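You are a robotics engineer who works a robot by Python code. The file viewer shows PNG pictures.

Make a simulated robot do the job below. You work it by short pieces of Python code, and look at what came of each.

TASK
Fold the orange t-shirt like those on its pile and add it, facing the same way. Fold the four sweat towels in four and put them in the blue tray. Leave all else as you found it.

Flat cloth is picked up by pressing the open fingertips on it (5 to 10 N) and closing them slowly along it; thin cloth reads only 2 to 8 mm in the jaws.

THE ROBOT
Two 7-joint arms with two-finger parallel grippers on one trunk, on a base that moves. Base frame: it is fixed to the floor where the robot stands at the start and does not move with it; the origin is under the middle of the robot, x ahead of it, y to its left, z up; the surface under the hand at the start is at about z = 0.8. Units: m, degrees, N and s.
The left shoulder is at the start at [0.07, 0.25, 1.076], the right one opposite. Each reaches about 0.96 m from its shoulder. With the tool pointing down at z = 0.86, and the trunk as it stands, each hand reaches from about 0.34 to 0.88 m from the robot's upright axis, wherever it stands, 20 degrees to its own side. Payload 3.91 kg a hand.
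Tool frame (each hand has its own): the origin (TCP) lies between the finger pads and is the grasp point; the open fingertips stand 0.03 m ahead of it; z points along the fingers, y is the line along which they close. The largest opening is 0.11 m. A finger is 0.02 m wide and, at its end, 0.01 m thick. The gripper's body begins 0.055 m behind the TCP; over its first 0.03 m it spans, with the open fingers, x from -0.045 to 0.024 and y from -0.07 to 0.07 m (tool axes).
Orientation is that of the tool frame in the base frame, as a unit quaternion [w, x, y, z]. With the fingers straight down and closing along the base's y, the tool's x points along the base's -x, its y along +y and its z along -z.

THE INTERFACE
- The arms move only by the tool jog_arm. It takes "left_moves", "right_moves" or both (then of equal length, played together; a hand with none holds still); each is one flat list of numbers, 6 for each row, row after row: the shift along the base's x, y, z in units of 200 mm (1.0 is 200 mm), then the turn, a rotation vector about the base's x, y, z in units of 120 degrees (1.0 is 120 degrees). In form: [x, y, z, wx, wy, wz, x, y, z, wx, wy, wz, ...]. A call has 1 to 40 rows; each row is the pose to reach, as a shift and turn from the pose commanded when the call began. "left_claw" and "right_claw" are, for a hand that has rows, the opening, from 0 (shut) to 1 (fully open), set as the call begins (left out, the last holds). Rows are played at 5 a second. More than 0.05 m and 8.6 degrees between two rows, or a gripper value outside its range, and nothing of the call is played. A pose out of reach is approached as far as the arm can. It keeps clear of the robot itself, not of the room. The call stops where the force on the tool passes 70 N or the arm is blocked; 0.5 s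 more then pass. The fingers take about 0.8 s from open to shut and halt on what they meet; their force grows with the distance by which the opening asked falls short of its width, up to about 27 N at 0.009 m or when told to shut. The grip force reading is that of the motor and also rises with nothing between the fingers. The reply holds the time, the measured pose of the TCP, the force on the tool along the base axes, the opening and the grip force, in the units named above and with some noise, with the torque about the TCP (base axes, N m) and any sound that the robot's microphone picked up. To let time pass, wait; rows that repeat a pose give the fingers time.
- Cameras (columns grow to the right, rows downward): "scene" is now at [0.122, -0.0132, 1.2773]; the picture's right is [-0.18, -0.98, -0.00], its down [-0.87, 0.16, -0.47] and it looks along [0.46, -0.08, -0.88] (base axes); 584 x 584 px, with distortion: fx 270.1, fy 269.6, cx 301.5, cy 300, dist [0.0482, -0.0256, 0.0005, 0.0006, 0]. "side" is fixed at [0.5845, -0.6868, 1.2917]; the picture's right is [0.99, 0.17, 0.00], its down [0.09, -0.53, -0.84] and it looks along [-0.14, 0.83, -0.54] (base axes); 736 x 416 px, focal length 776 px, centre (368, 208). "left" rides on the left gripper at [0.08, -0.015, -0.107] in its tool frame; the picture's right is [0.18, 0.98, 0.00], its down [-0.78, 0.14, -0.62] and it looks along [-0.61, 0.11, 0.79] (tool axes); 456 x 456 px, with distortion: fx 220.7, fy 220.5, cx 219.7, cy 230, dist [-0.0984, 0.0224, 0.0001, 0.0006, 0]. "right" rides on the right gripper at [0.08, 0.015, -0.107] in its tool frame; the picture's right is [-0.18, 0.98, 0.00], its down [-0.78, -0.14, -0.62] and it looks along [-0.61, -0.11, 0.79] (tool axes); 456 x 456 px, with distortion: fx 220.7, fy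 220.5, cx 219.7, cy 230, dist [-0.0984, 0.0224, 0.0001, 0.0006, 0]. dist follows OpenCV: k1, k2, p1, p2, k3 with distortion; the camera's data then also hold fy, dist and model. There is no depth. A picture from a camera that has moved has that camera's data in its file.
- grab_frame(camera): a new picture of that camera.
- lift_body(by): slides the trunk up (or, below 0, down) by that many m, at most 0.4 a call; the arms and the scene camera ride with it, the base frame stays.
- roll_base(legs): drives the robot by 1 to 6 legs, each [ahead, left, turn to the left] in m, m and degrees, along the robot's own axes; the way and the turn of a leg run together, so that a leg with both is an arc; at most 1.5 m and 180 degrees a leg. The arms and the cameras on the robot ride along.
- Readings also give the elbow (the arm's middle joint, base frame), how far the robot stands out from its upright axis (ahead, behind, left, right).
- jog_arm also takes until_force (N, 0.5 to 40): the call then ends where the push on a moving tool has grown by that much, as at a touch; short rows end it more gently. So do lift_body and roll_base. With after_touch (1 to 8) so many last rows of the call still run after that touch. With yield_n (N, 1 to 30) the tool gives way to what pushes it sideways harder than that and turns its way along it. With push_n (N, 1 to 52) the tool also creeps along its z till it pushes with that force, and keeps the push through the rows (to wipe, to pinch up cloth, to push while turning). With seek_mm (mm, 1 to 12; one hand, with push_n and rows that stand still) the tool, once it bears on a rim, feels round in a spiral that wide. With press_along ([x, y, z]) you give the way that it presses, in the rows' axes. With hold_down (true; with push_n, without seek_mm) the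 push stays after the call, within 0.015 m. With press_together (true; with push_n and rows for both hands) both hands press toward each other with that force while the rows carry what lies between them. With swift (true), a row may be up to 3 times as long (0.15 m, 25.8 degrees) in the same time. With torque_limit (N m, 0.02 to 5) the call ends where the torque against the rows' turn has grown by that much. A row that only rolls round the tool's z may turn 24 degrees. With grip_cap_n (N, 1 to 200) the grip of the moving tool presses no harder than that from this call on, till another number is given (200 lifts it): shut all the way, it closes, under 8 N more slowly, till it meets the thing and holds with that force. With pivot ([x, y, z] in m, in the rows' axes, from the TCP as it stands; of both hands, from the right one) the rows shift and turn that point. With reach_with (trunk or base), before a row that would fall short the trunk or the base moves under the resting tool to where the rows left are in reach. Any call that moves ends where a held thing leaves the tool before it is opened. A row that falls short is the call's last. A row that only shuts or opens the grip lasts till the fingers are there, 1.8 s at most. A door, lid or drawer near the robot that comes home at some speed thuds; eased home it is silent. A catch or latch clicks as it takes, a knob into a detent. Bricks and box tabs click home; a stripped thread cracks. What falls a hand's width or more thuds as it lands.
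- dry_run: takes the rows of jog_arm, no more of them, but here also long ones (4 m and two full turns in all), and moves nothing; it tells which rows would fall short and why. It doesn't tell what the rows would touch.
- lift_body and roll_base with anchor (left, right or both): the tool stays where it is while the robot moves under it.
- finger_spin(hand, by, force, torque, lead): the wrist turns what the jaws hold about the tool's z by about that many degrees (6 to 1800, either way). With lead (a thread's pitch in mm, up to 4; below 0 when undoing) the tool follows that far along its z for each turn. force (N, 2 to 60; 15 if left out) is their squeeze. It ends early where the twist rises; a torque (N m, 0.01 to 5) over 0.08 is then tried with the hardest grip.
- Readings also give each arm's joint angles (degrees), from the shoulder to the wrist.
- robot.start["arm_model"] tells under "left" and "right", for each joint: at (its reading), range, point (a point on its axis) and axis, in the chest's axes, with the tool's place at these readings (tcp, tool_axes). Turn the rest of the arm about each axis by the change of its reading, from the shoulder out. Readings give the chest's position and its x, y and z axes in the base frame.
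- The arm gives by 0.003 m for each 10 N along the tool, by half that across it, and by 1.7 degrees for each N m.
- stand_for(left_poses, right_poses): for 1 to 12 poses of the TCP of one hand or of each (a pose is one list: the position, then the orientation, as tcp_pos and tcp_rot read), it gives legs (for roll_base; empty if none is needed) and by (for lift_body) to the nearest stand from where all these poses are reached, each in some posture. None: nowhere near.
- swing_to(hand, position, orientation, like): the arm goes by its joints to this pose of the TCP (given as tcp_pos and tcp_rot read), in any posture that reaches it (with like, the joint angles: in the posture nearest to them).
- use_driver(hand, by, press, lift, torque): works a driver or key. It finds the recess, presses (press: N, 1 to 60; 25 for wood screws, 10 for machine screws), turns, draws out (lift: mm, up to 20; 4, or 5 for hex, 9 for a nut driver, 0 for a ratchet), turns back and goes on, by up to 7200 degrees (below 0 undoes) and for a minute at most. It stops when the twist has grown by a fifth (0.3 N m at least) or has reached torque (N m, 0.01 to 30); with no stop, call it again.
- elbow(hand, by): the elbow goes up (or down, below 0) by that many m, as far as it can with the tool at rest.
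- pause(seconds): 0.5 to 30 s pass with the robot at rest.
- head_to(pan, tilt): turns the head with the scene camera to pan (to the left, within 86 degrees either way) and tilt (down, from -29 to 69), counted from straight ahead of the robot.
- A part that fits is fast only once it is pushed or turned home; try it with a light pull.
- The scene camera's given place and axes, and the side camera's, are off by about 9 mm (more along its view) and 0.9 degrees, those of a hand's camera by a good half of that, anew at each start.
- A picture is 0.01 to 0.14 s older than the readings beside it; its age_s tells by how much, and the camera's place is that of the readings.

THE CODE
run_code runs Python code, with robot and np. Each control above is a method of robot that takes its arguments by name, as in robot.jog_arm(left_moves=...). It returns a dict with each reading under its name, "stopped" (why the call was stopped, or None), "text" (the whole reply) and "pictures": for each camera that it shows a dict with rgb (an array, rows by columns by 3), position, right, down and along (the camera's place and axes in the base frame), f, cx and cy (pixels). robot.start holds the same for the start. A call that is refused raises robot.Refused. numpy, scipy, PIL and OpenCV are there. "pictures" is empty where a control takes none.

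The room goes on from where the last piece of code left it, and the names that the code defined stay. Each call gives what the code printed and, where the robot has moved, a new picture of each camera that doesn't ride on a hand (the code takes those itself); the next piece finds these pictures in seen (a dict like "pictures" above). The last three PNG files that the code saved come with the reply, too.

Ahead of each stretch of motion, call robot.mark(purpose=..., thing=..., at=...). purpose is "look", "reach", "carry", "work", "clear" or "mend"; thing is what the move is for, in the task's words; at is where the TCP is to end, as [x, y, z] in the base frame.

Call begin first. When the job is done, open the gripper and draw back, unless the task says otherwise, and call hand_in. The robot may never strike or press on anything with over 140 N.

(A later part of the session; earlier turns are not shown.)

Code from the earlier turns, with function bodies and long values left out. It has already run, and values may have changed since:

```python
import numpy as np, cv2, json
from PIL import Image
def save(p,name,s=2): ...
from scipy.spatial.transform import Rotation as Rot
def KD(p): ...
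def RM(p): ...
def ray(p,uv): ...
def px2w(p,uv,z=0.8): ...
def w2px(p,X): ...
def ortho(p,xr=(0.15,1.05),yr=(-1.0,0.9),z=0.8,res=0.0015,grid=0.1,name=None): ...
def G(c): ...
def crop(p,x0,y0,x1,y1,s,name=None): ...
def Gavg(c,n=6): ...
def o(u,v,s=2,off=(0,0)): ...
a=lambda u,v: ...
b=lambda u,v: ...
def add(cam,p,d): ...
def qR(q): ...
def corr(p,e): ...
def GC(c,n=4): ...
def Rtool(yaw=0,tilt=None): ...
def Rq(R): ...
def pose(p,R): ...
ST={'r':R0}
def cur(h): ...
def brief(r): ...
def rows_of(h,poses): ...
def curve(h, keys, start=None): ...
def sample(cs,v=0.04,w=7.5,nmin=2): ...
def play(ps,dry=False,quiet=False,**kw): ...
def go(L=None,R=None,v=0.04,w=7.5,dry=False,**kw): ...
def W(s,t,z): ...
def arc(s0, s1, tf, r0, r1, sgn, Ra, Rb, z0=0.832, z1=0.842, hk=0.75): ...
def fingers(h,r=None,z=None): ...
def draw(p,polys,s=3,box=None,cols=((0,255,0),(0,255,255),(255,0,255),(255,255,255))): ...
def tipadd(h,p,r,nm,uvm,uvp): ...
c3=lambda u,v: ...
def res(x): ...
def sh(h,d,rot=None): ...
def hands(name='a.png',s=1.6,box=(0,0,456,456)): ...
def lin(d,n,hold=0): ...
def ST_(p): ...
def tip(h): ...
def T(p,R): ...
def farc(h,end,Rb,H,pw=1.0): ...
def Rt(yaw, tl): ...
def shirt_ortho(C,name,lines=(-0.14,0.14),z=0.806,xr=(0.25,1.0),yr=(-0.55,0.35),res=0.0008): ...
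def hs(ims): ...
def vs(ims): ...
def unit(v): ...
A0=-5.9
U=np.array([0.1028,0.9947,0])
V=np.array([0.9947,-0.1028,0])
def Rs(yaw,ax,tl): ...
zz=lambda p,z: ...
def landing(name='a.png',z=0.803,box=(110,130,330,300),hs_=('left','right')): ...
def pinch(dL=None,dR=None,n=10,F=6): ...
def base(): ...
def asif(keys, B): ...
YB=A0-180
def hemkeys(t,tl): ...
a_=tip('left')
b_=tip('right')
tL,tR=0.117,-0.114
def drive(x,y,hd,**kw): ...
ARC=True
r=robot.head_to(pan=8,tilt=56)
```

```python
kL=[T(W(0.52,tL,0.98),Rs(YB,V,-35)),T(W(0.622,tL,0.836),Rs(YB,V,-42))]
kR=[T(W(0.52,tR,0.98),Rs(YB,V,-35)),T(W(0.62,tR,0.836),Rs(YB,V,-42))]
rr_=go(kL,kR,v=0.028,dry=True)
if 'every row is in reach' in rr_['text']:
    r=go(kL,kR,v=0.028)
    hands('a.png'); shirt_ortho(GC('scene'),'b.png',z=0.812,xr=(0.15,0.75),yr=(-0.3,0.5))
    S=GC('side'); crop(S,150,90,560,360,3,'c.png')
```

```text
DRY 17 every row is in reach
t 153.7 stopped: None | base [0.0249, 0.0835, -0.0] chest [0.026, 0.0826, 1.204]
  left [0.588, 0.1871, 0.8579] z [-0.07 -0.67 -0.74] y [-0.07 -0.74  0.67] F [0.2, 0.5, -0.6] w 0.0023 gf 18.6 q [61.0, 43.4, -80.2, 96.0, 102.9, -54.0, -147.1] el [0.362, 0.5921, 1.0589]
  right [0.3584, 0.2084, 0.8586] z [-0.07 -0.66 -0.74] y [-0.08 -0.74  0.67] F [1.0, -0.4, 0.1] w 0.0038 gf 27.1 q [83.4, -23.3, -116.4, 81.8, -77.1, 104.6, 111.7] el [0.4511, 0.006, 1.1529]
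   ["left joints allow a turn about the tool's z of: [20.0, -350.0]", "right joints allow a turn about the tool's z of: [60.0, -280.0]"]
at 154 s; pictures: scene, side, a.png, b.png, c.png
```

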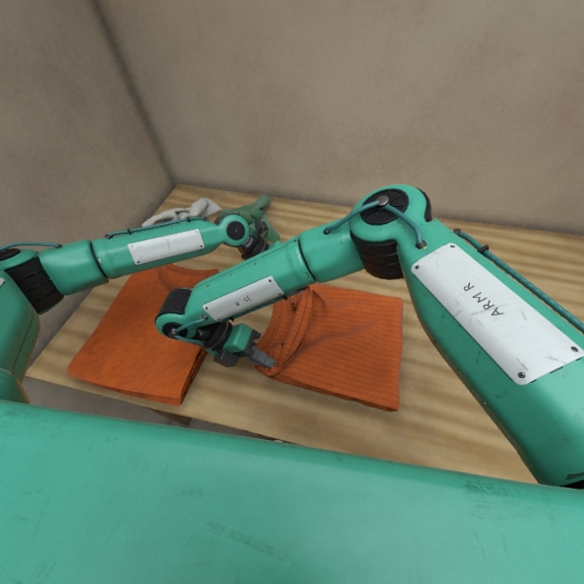

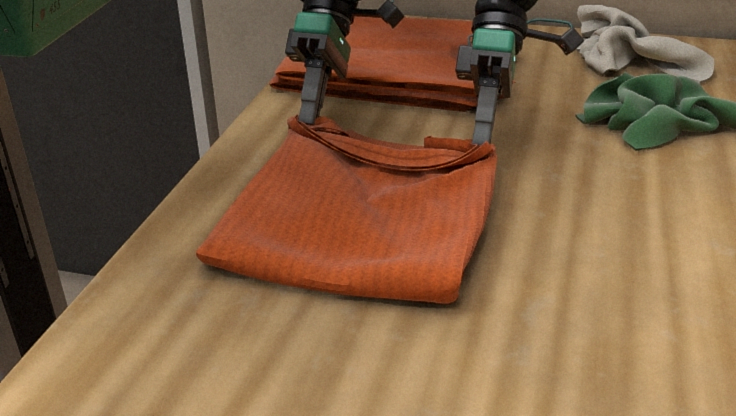

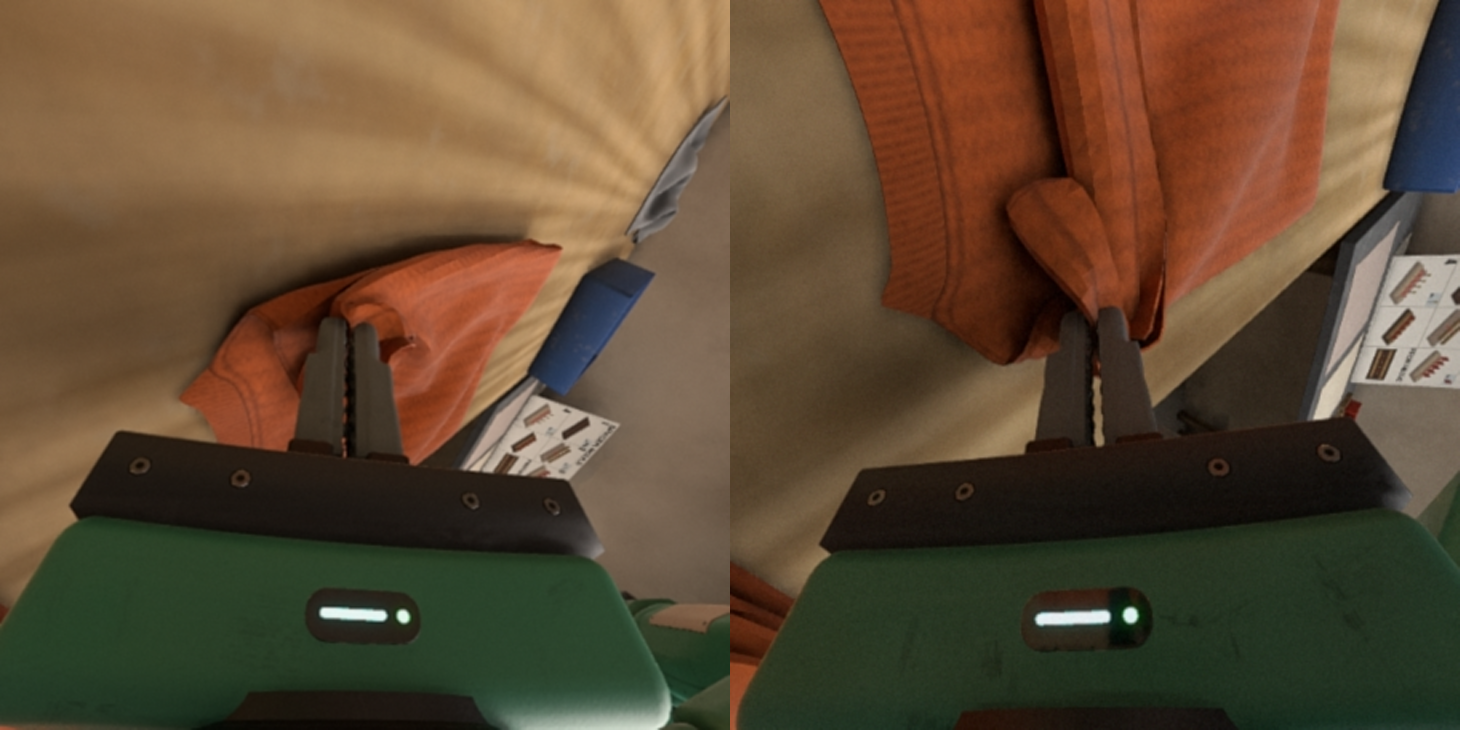

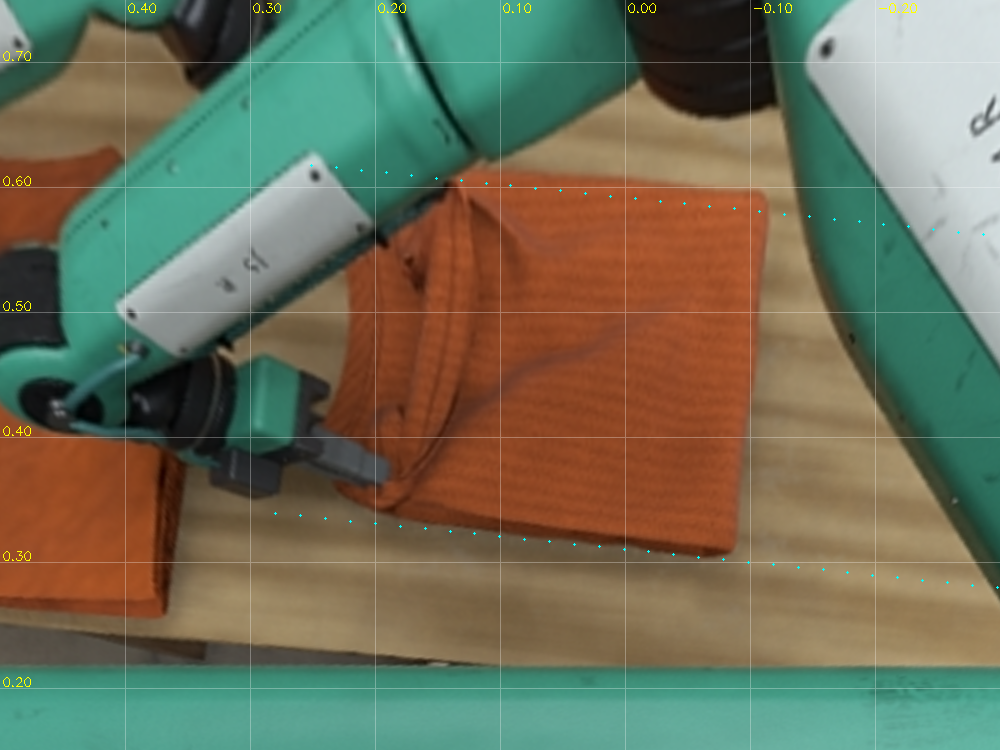

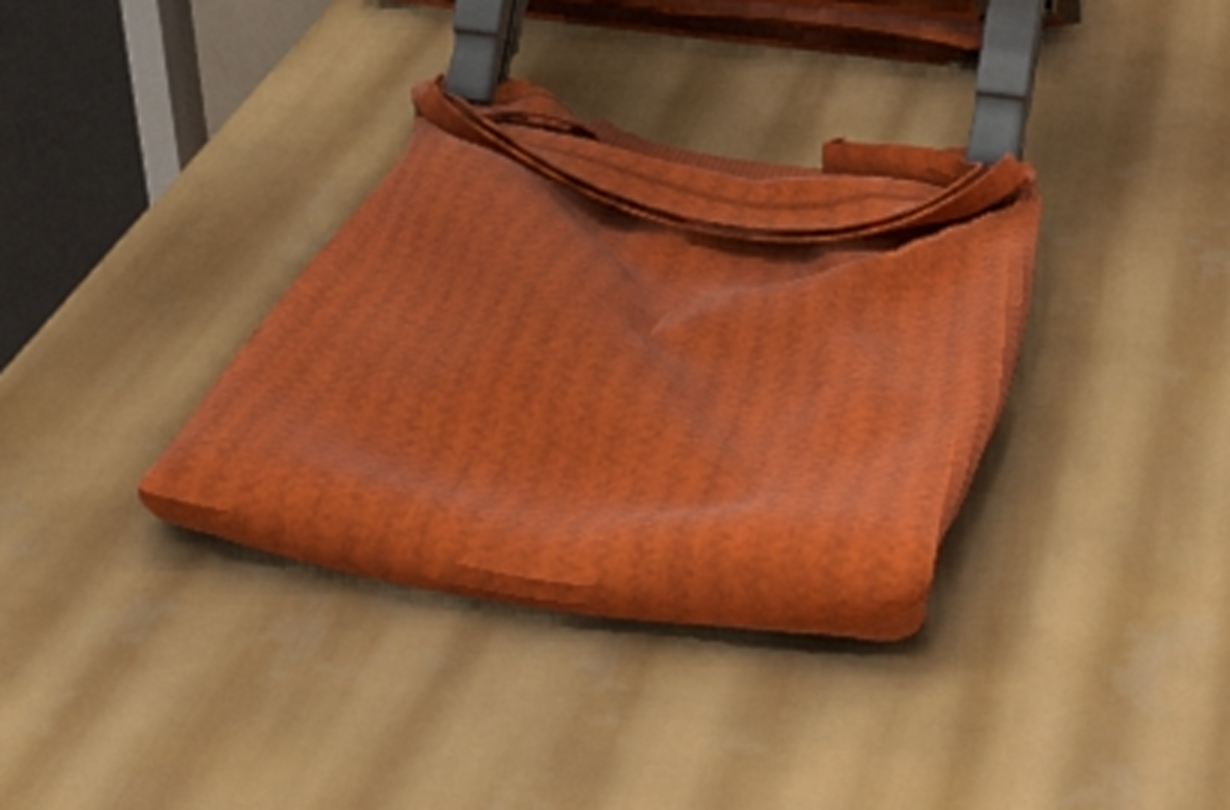

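```python
robot.mark(purpose='clear',thing='orange t-shirt, hem',at=list(W(0.68,0.11,0.93)))
kL=[T(W(0.63,tL,0.828),Rs(YB,V,-42))];kR=[T(W(0.628,tR,0.828),Rs(YB,V,-42))]
go(kL,kR,v=0.012,quiet=True)
kL=[T(W(0.636,tL,0.828),Rs(YB,V,-42)),T(W(0.665,tL,0.842),Rs(YB,V,-36)),T(W(0.685,tL,0.90),Rs(YB,V,-8))]
kR=[T(W(0.634,tR,0.828),Rs(YB,V,-42)),T(W(0.663,tR,0.842),Rs(YB,V,-36)),T(W(0.683,tR,0.90),Rs(YB,V,-8))]
r=go(kL,kR,v=0.015,w=6,left_claw=0.2,right_claw=0.2)
hands('a.png'); shirt_ortho(GC('scene'),'b.png',z=0.812,xr=(0.15,0.75),yr=(-0.3,0.5))
S=GC('side'); crop(S,150,90,560,360,3,'c.png')
```

```text
t 157.3 stopped: None | base [0.0249, 0.0835, -0.0] chest [0.0263, 0.0824, 1.2068]
  left [0.5935, 0.2329, 0.9286] z [-0.02 -0.14 -0.99] y [-0.1  -0.98  0.14] F [0.1, 0.3, -0.8] w 0.0225 gf 0.1 q [78.9, 40.6, -88.6, 102.6, 84.9, -79.6, -124.2] el [0.406, 0.5761, 1.145]
  right [0.3632, 0.2543, 0.9296] z [-0.02 -0.14 -0.99] y [-0.1  -0.99  0.14] F [0.2, -0.2, -0.4] w 0.0218 gf 0.0 q [81.6, -11.1, -97.1, 99.2, -95.6, 93.0, 117.0] el [0.4781, -0.0719, 1.1471]
   ["left joints allow a turn about the tool's z of: [40.0, -300.0]", "right joints allow a turn about the tool's z of: [60.0, -280.0]"]
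at 157 s; pictures: scene, side, a.png, b.png, c.png
```

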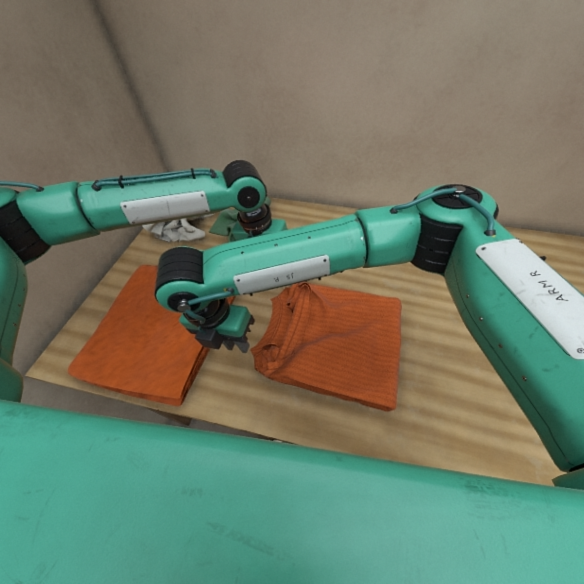

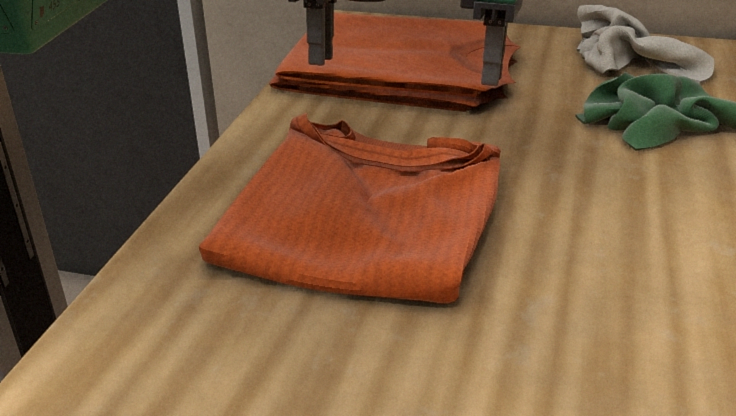

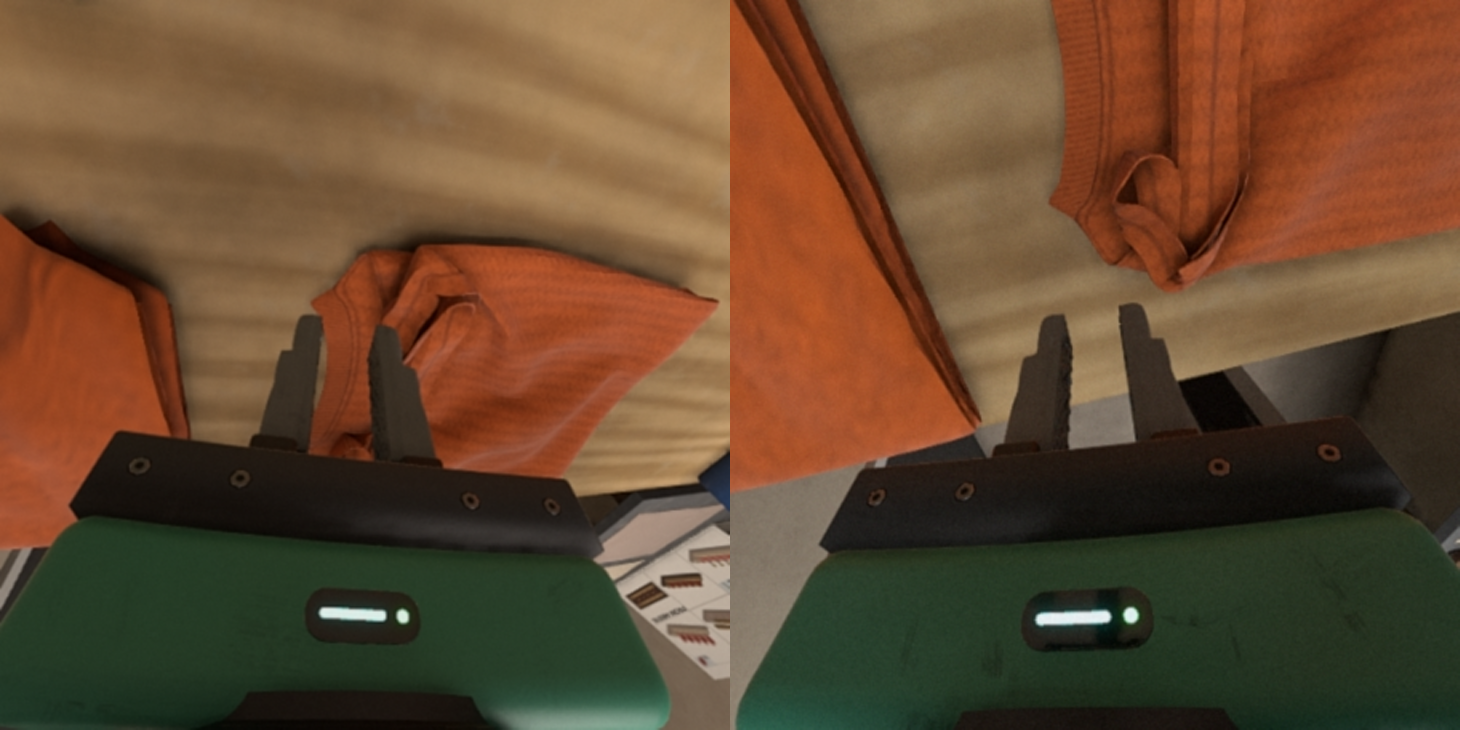

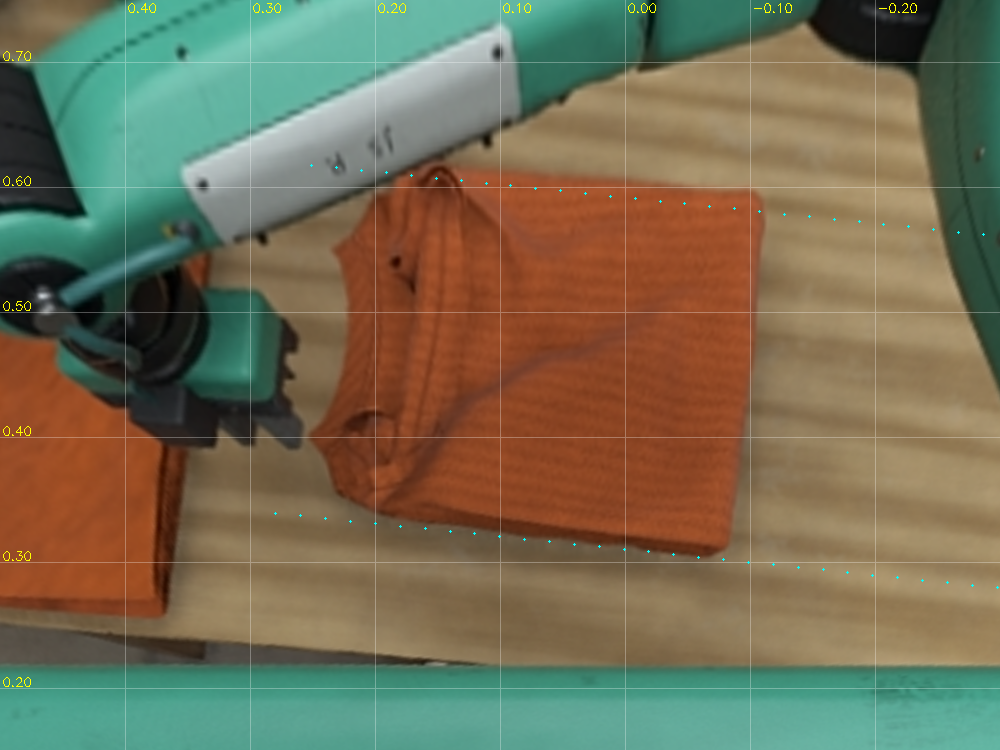

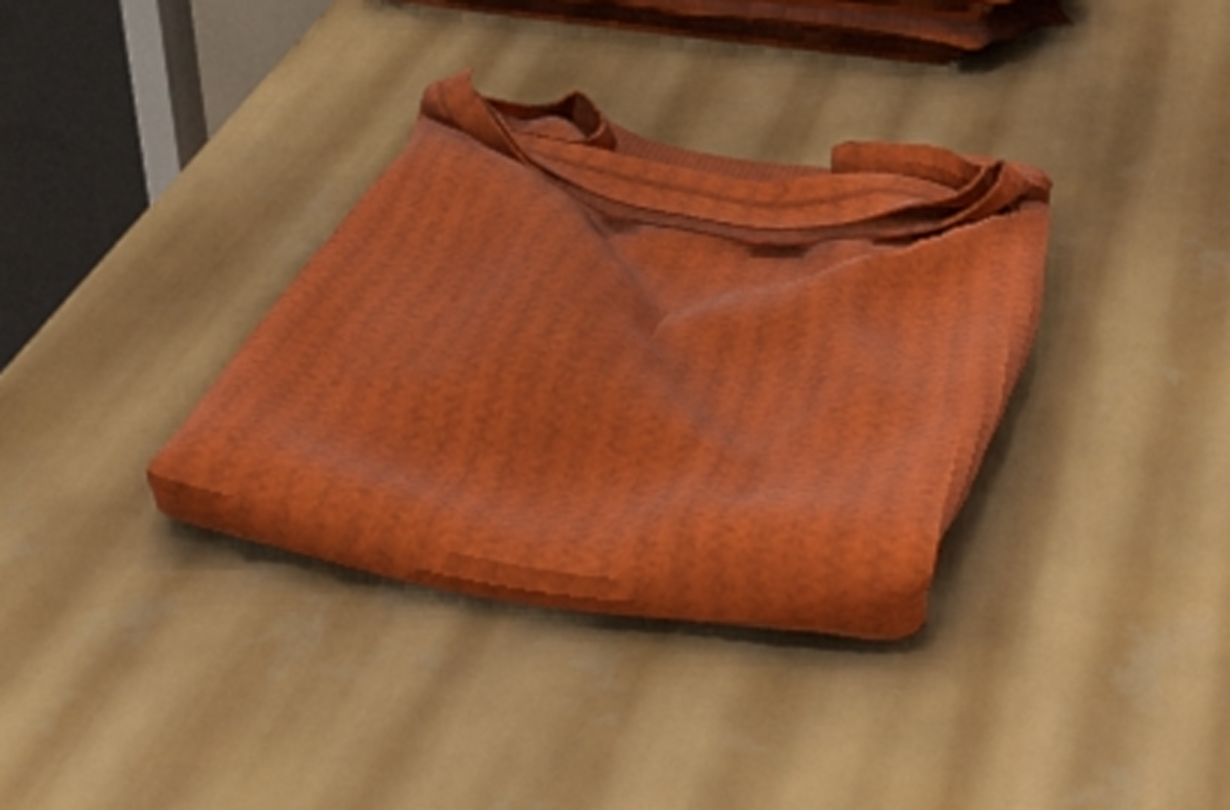

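```python
S=GC('side',8);Rp=GC('right',8);Lp=GC('left',8);C=GC('scene',8)
ims=[]
for z in (0.815,0.827):
    ims.append(hs([ortho(p,xr=(0.32,0.64),yr=(0.05,0.28),z=z,res=0.0006,grid=0.05) for p in (S,Rp,C)]))
Image.fromarray(vs(ims)).save('b.png')
```

```text
at 157 s; pictures: b.png
```

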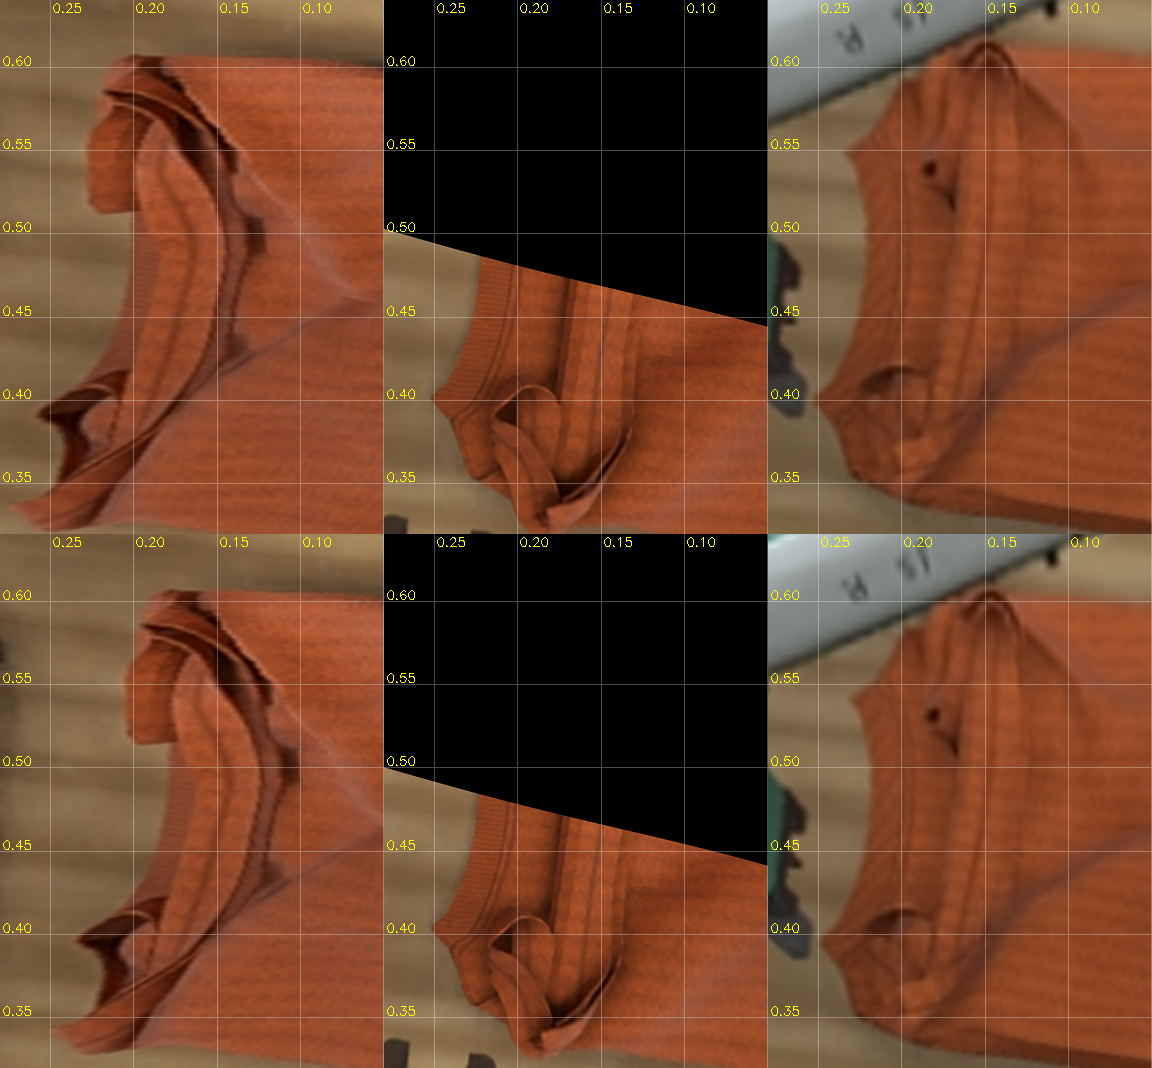

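```python
RL=Rs(YB,U,10);RR=Rs(YB,U,-10); print(RL.apply([0,0,1]),RR.apply([0,0,1]))
robot.mark(purpose='mend',thing='orange t-shirt, turn the hem lip flat',at=list(W(0.66,0.075,0.856)))
kL=[T(W(0.58,0.08,0.885),RL),T(W(0.545,0.075,0.85),RL),T(W(0.548,0.075,0.827),RL)]
kR=[T(W(0.585,-0.08,0.885),RR),T(W(0.552,-0.075,0.85),RR),T(W(0.555,-0.075,0.827),RR)]
rr_=go(kL+[T(W(0.66,0.075,0.826),RL)],kR+[T(W(0.66,-0.075,0.826),RR)],dry=True)
if 'every row is in reach' in rr_['text']:
    go(kL,kR,v=0.03,left_claw=0.02,right_claw=0.02,quiet=True)
    r=go([T(W(0.625,0.075,0.826),RL)],[T(W(0.628,-0.075,0.826),RR)],v=0.014)
    hands('a.png'); crop(Gavg('side'),150,60,560,330,3,'c.png')
```

```text
[-0.17272819  0.01785107 -0.98480775] [ 0.17272819 -0.01785107 -0.98480775]
DRY 10 every row is in reach
t 161.8 stopped: None | base [0.0249, 0.0835, -0.0] chest [0.0261, 0.0822, 1.2059]
  left [0.5506, 0.1731, 0.856] z [-0.17  0.01 -0.99] y [-0.1  -0.99  0.  ] F [0.5, 0.2, -0.8] w 0.0021 gf 0.0 q [75.4, 28.9, -95.1, 97.8, 84.3, -83.9, -116.4] el [0.442, 0.5069, 1.1129]
  right [0.3907, 0.1921, 0.8553] z [ 0.18 -0.02 -0.98] y [-0.1  -0.99 -0.  ] F [0.2, -0.2, 0.1] w 0.0015 gf 0.2 q [77.8, -0.6, -106.1, 109.8, -116.3, 84.5, 120.8] el [0.483, -0.146, 1.1151]
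   ["left joints allow a turn about the tool's z of: [50.0, -290.0]", "right joints allow a turn about the tool's z of: [80.0, -300.0]"]
at 162 s; pictures: scene, side, a.png, c.png
```

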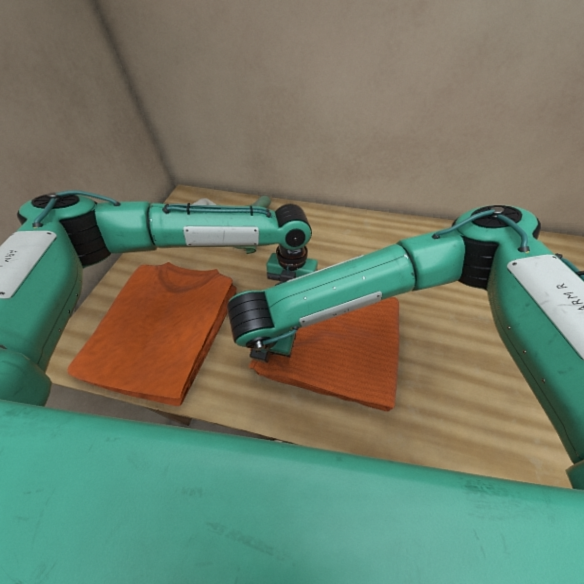

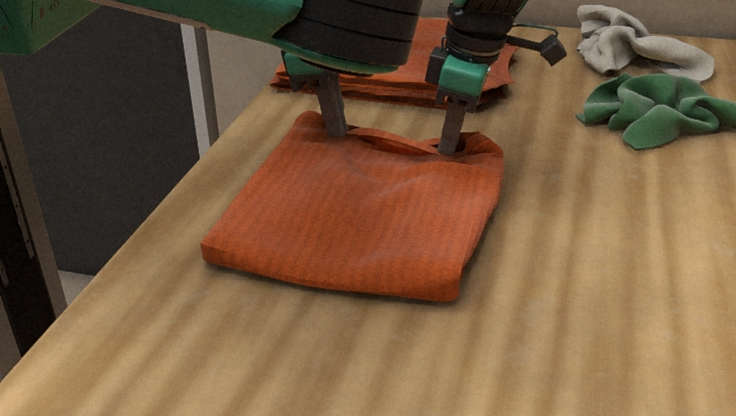

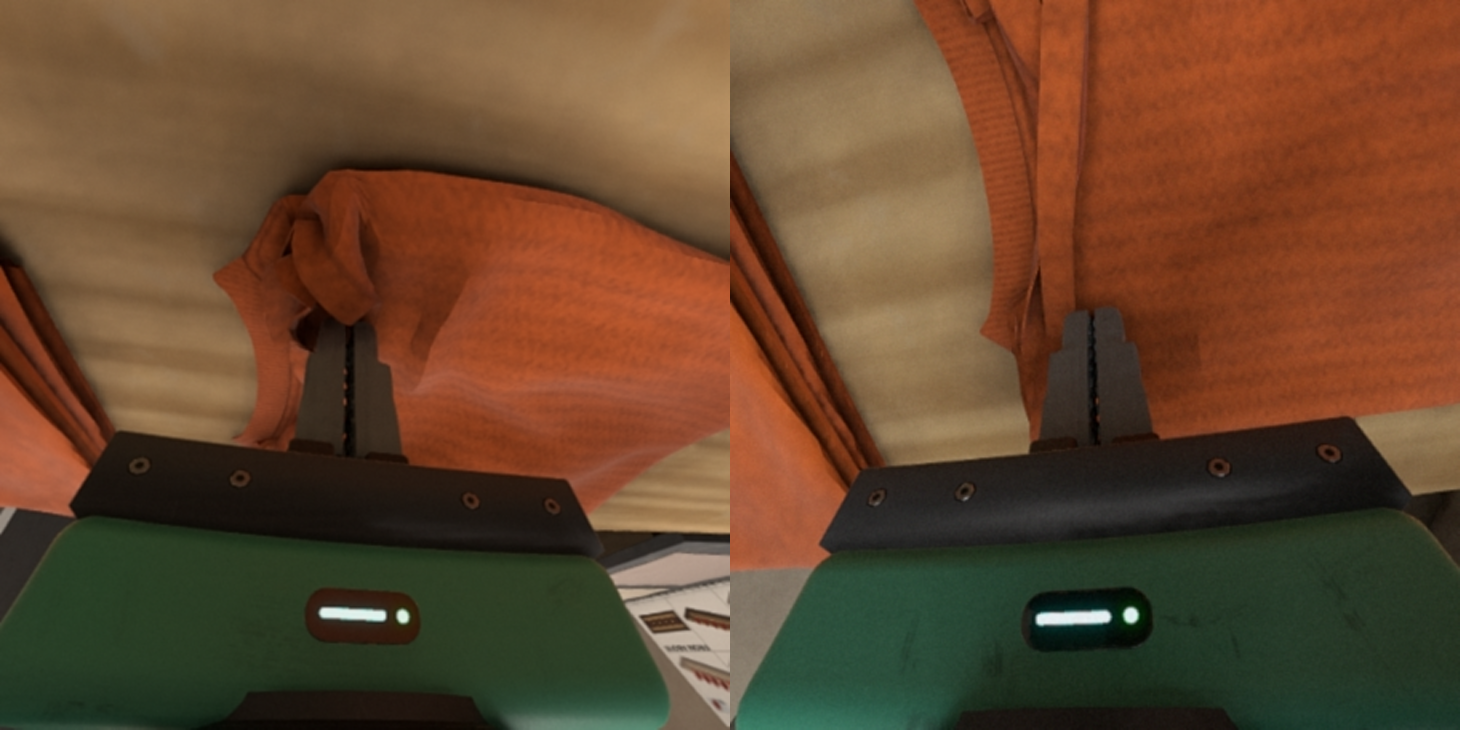

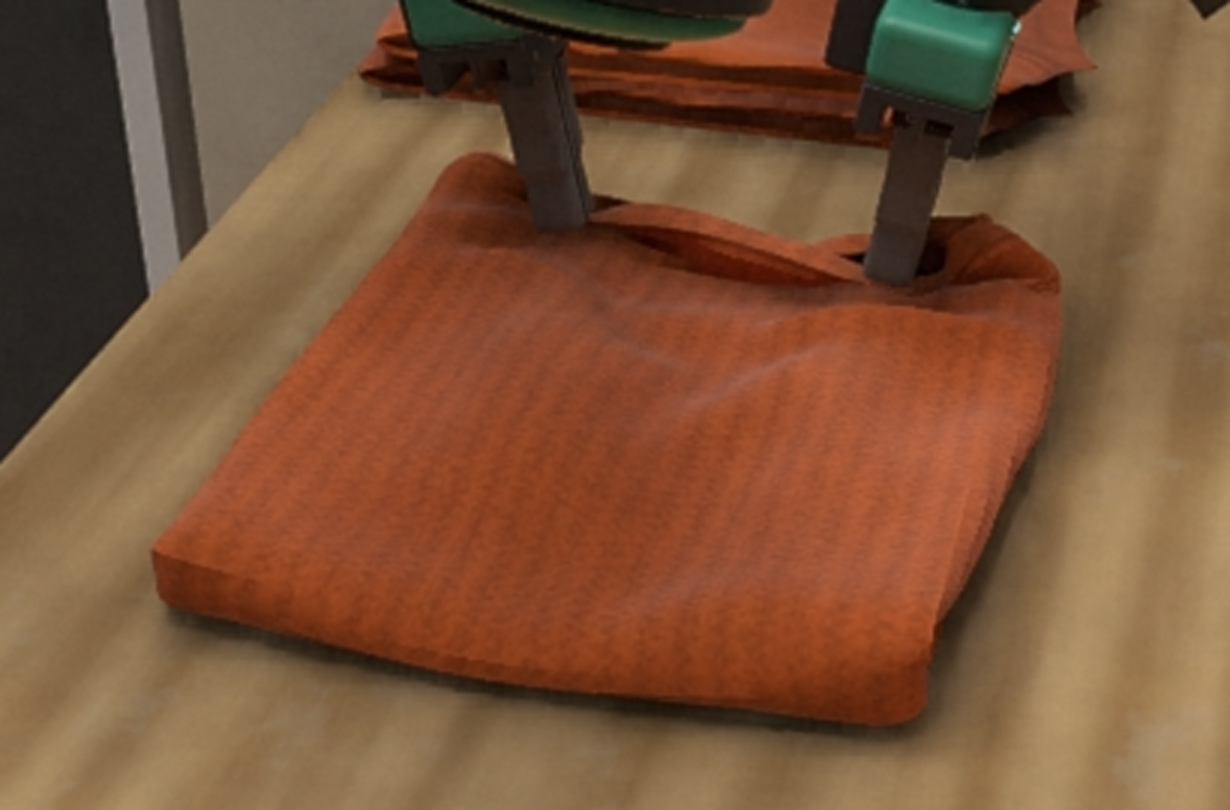

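```python
kL=[T(W(0.66,0.08,0.825),RL),T(W(0.677,0.085,0.835),RL),T(W(0.68,0.10,0.895),Rs(YB,U,3))]
kR=[T(W(0.65,-0.076,0.826),RR),T(W(0.664,-0.08,0.836),RR),T(W(0.67,-0.10,0.895),Rs(YB,U,-3))]
r=go(kL,kR,v=0.016)
hands('a.png'); crop(Gavg('side'),150,60,560,330,3,'c.png'); shirt_ortho(GC('scene'),'b.png',z=0.812,xr=(0.15,0.75),yr=(-0.3,0.5))
```

```text
t 164.2 stopped: None | base [0.0249, 0.0835, -0.0] chest [0.0262, 0.0822, 1.2056]
  left [0.5765, 0.225, 0.9244] z [-0.06  0.01 -1.  ] y [-0.1  -0.99 -0.01] F [0.4, 0.1, -0.8] w 0.0021 gf 0.0 q [81.6, 36.7, -92.6, 103.1, 84.2, -85.9, -118.8] el [0.4241, 0.5541, 1.1551]
  right [0.374, 0.2365, 0.9251] z [ 0.05 -0.   -1.  ] y [-0.1  -0.99 -0.  ] F [0.2, -0.5, 0.0] w 0.0015 gf 0.0 q [79.9, -5.2, -96.2, 106.3, -103.9, 89.1, 118.1] el [0.4839, -0.1129, 1.133]
   ["left joints allow a turn about the tool's z of: [50.0, -290.0]", "right joints allow a turn about the tool's z of: [60.0, -290.0]"]
at 164 s; pictures: scene, side, a.png, c.png, b.png
```

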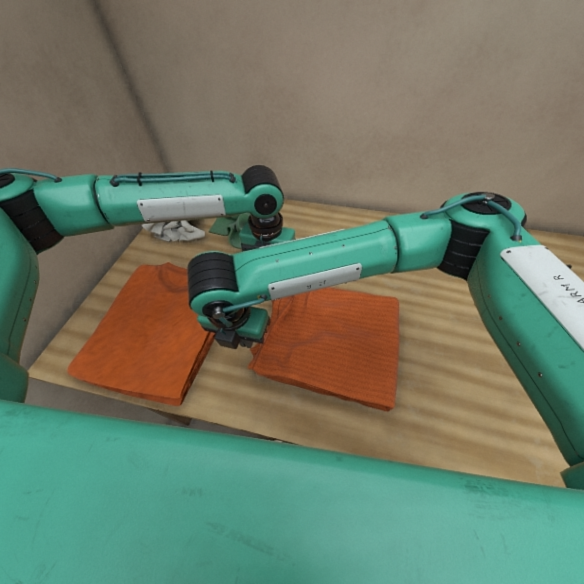

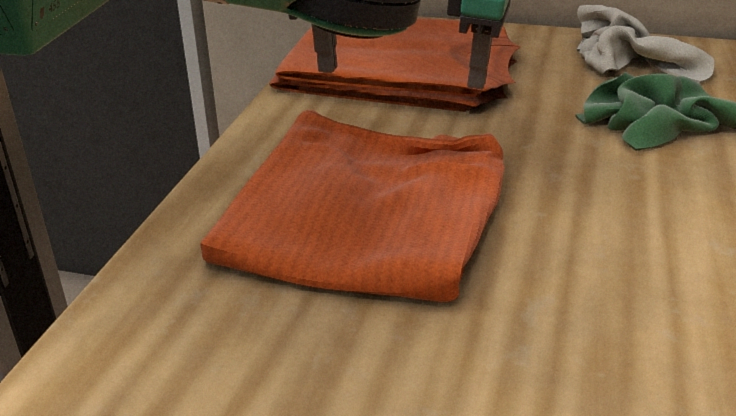

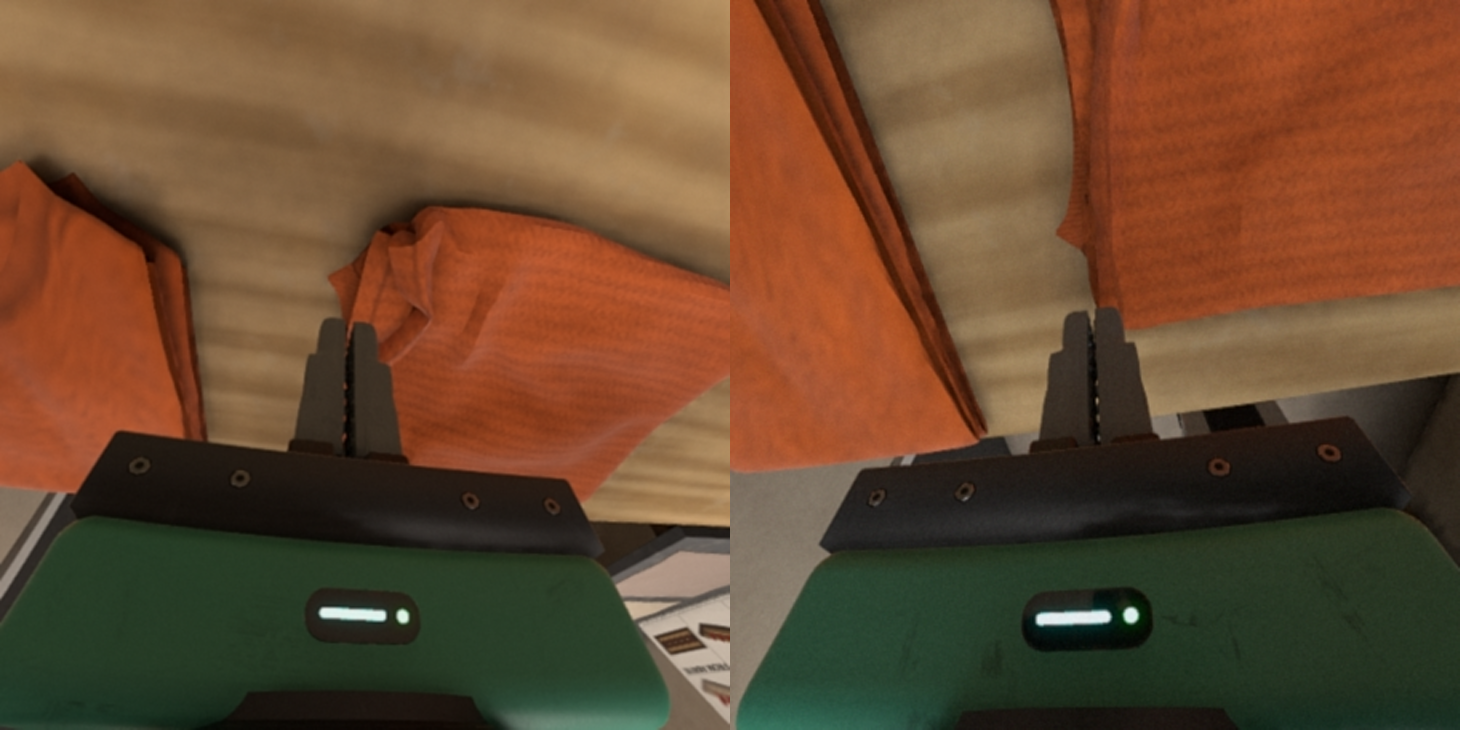

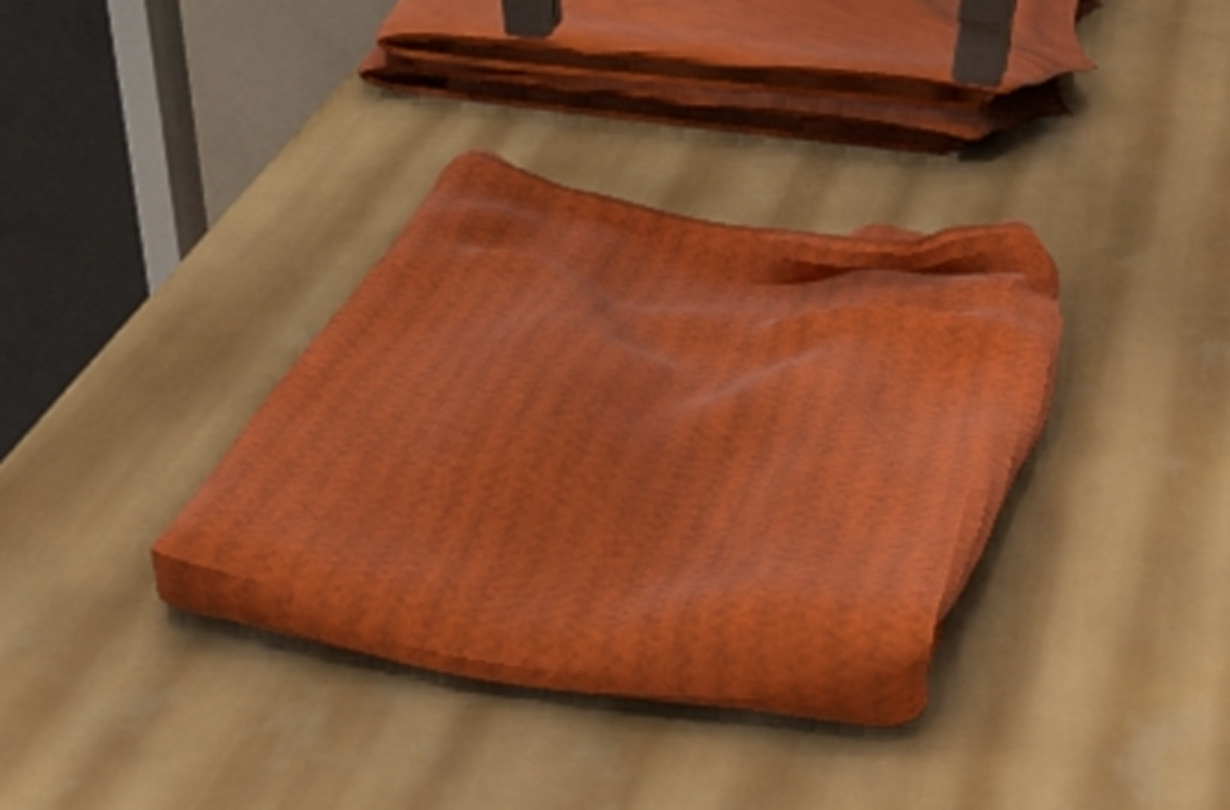

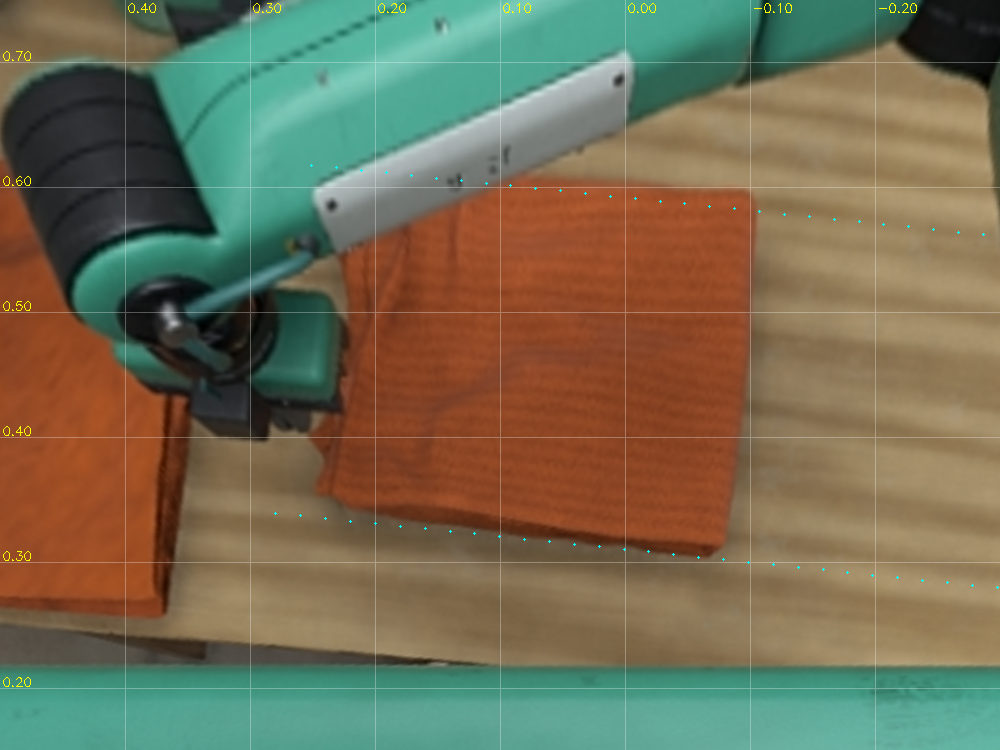

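```python
PA=-3.8; PU=np.array([np.cos(np.radians(PA)),np.sin(np.radians(PA)),0]); PV=np.array([-PU[1],PU[0],0]); PO=np.array([0.277,0.503,0])
def PW(a,b,z): return PO+a*PU+b*PV+np.array([0,0,z])
YP=YB+90+(PA-A0)
print(YP,Rs(YP,PV,30).apply([0,0,1]))
def lay(b,tl): return [T(PW(0.02,b,1.115),Rs(YP,PV,25)),T(PW(0.04,b,1.07),Rs(YP,PV,28)),T(PW(0.15,b,0.975),Rs(YP,PV,35)),T(PW(0.235,b,0.87),Rs(YP,PV,tl))]
lift=lambda t:[T(W(0.60,t,0.85),Rt(YB,0)),T(W(0.585,t,1.0),Rt(YB,0)),T(W(0.60,t,1.115),Rt(YB,0))]
go(lift(0.1),lift(-0.1),v=0.1,w=20,dry=True)
for B in ((0.06,0.05,25),(0.05,0.04,30)):
  for tl in (42,52):
    go(lift(0.1)+asif(lay(0.1,tl),B),lift(-0.1)+asif(lay(-0.1,tl),B),v=0.1,w=20,dry=True)
Lp=GC('left',6);Rp=GC('right',6);S=GC('side',6)
Image.fromarray(hs([ortho(p,xr=(0.32,0.64),yr=(0.05,0.28),z=0.815,res=0.0006,grid=0.05) for p in (S,Rp,Lp)])).save('b.png')
```

```text
-93.80000000000001 [-0.49890073  0.03313695 -0.8660254 ]
DRY 6 every row is in reach
DRY 14 every row is in reach
DRY 14 every row is in reach
DRY 13 every row is in reach
DRY 13 left hand would fall short: row 13 (row 13: joint 3, 6 at its end (1 is at the shoulder); short by 0.019 m and 2.0 degrees; no clear posture reaches the last pose from here; it does with the base 0.1 m ahead and 0.0 to the left; it does with the tool turned by [-1.0, -25.0, -17.0] degrees about the base axes; with reach_with the robot looks for a place from which the rows are in reach)
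at 164 s; pictures: scene, side, b.png
```

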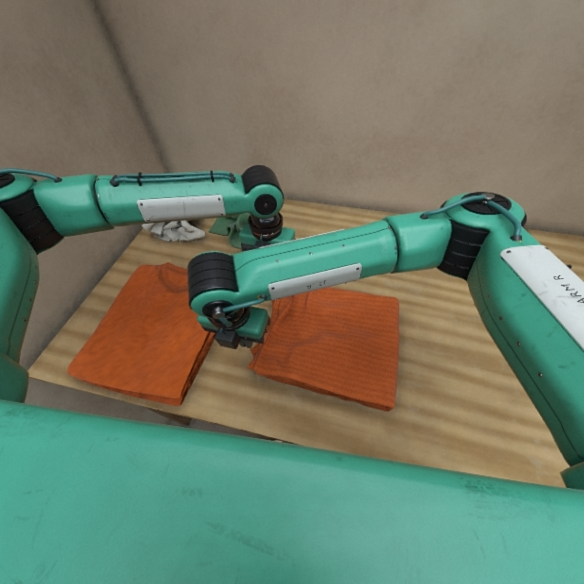

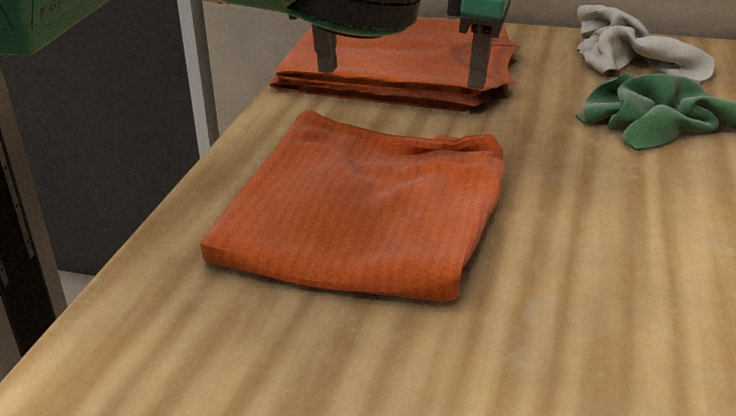

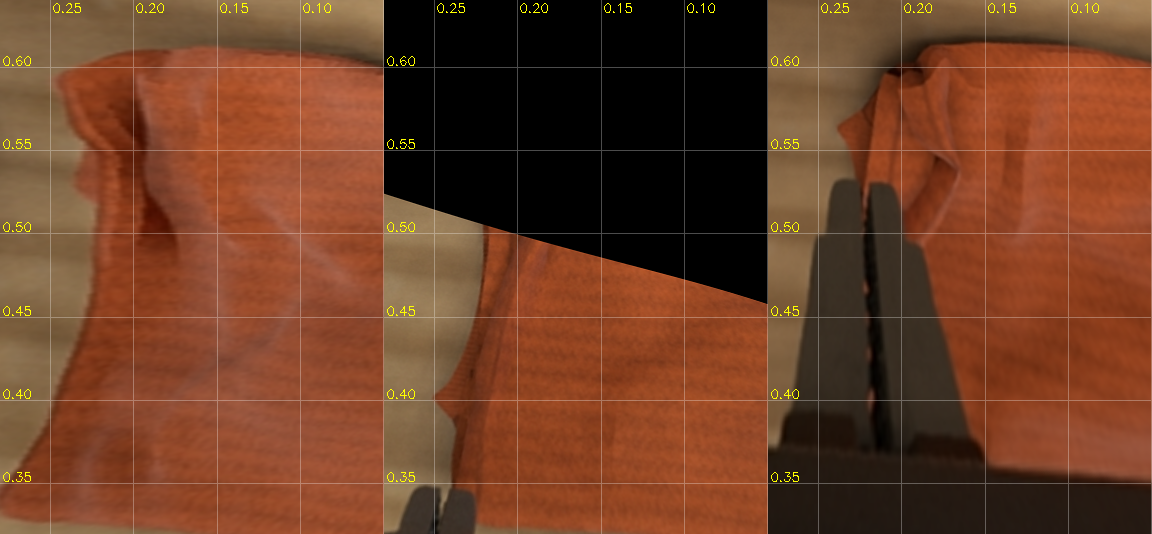

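```python
robot.mark(purpose='reach',thing='folded orange t-shirt, shoulders',at=list(W(0.613,0.099,0.845)))
r=go([T(W(0.62,0.099,0.865),Rt(YB,0)),T(W(0.612,0.099,0.818),Rt(YB,0))],[T(W(0.622,-0.099,0.865),Rt(YB,0)),T(W(0.616,-0.099,0.818),Rt(YB,0))],v=0.02,left_claw=0.57,right_claw=0.57)
r=robot.jog_arm(left_moves=lin([0,0,0],5),right_moves=lin([0,0,0],5),push_n=9); ST['r']=r; brief(r)
hands('a.png',2.5,(90,100,350,310))
```

```text
t 166.2 stopped: None | base [0.0249, 0.0835, -0.0] chest [0.0262, 0.0818, 1.2072]
  left [0.5671, 0.157, 0.8481] z [-0. -0. -1.] y [-0.1 -1.   0. ] F [0.4, 0.3, 0.0] w 0.0628 gf 0.0 q [75.4, 27.8, -96.4, 99.3, 74.7, -79.2, -111.9] el [0.4451, 0.4999, 1.113]
  right [0.3708, 0.1816, 0.8477] z [ 0.   -0.01 -1.  ] y [-0.1  -0.99  0.01] F [0.0, -0.7, 0.9] w 0.0632 gf 0.1 q [74.1, 2.6, -103.4, 109.7, -110.0, 82.9, 116.2] el [0.477, -0.1681, 1.0921]
   ["left joints allow a turn about the tool's z of: [60.0, -310.0]", "right joints allow a turn about the tool's z of: [70.0, -290.0]"]
t 167.9 stopped: None | base [0.0249, 0.0835, -0.0] chest [0.0254, 0.082, 1.2072]
  left [0.5675, 0.1575, 0.84] z [ 0. -0. -1.] y [-0.1  -0.99 -0.  ] F [-0.7, 0.7, 7.9] w 0.0628 gf 0.1 q [74.7, 27.6, -96.7, 98.7, 73.9, -78.6, -112.1] el [0.445, 0.4992, 1.1082]
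  right [0.3708, 0.182, 0.839] z [-0.   -0.01 -1.  ] y [-0.1  -0.99  0.01] F [0.0, 0.7, 5.3] w 0.0624 gf 0.0 q [73.3, 2.5, -104.0, 108.9, -110.6, 82.4, 115.8] el [0.4759, -0.167, 1.0869]
   ["left joints allow a turn about the tool's z of: [60.0, -310.0]", "right joints allow a turn about the tool's z of: [80.0, -290.0]"]
at 168 s; pictures: scene, side, a.png
```

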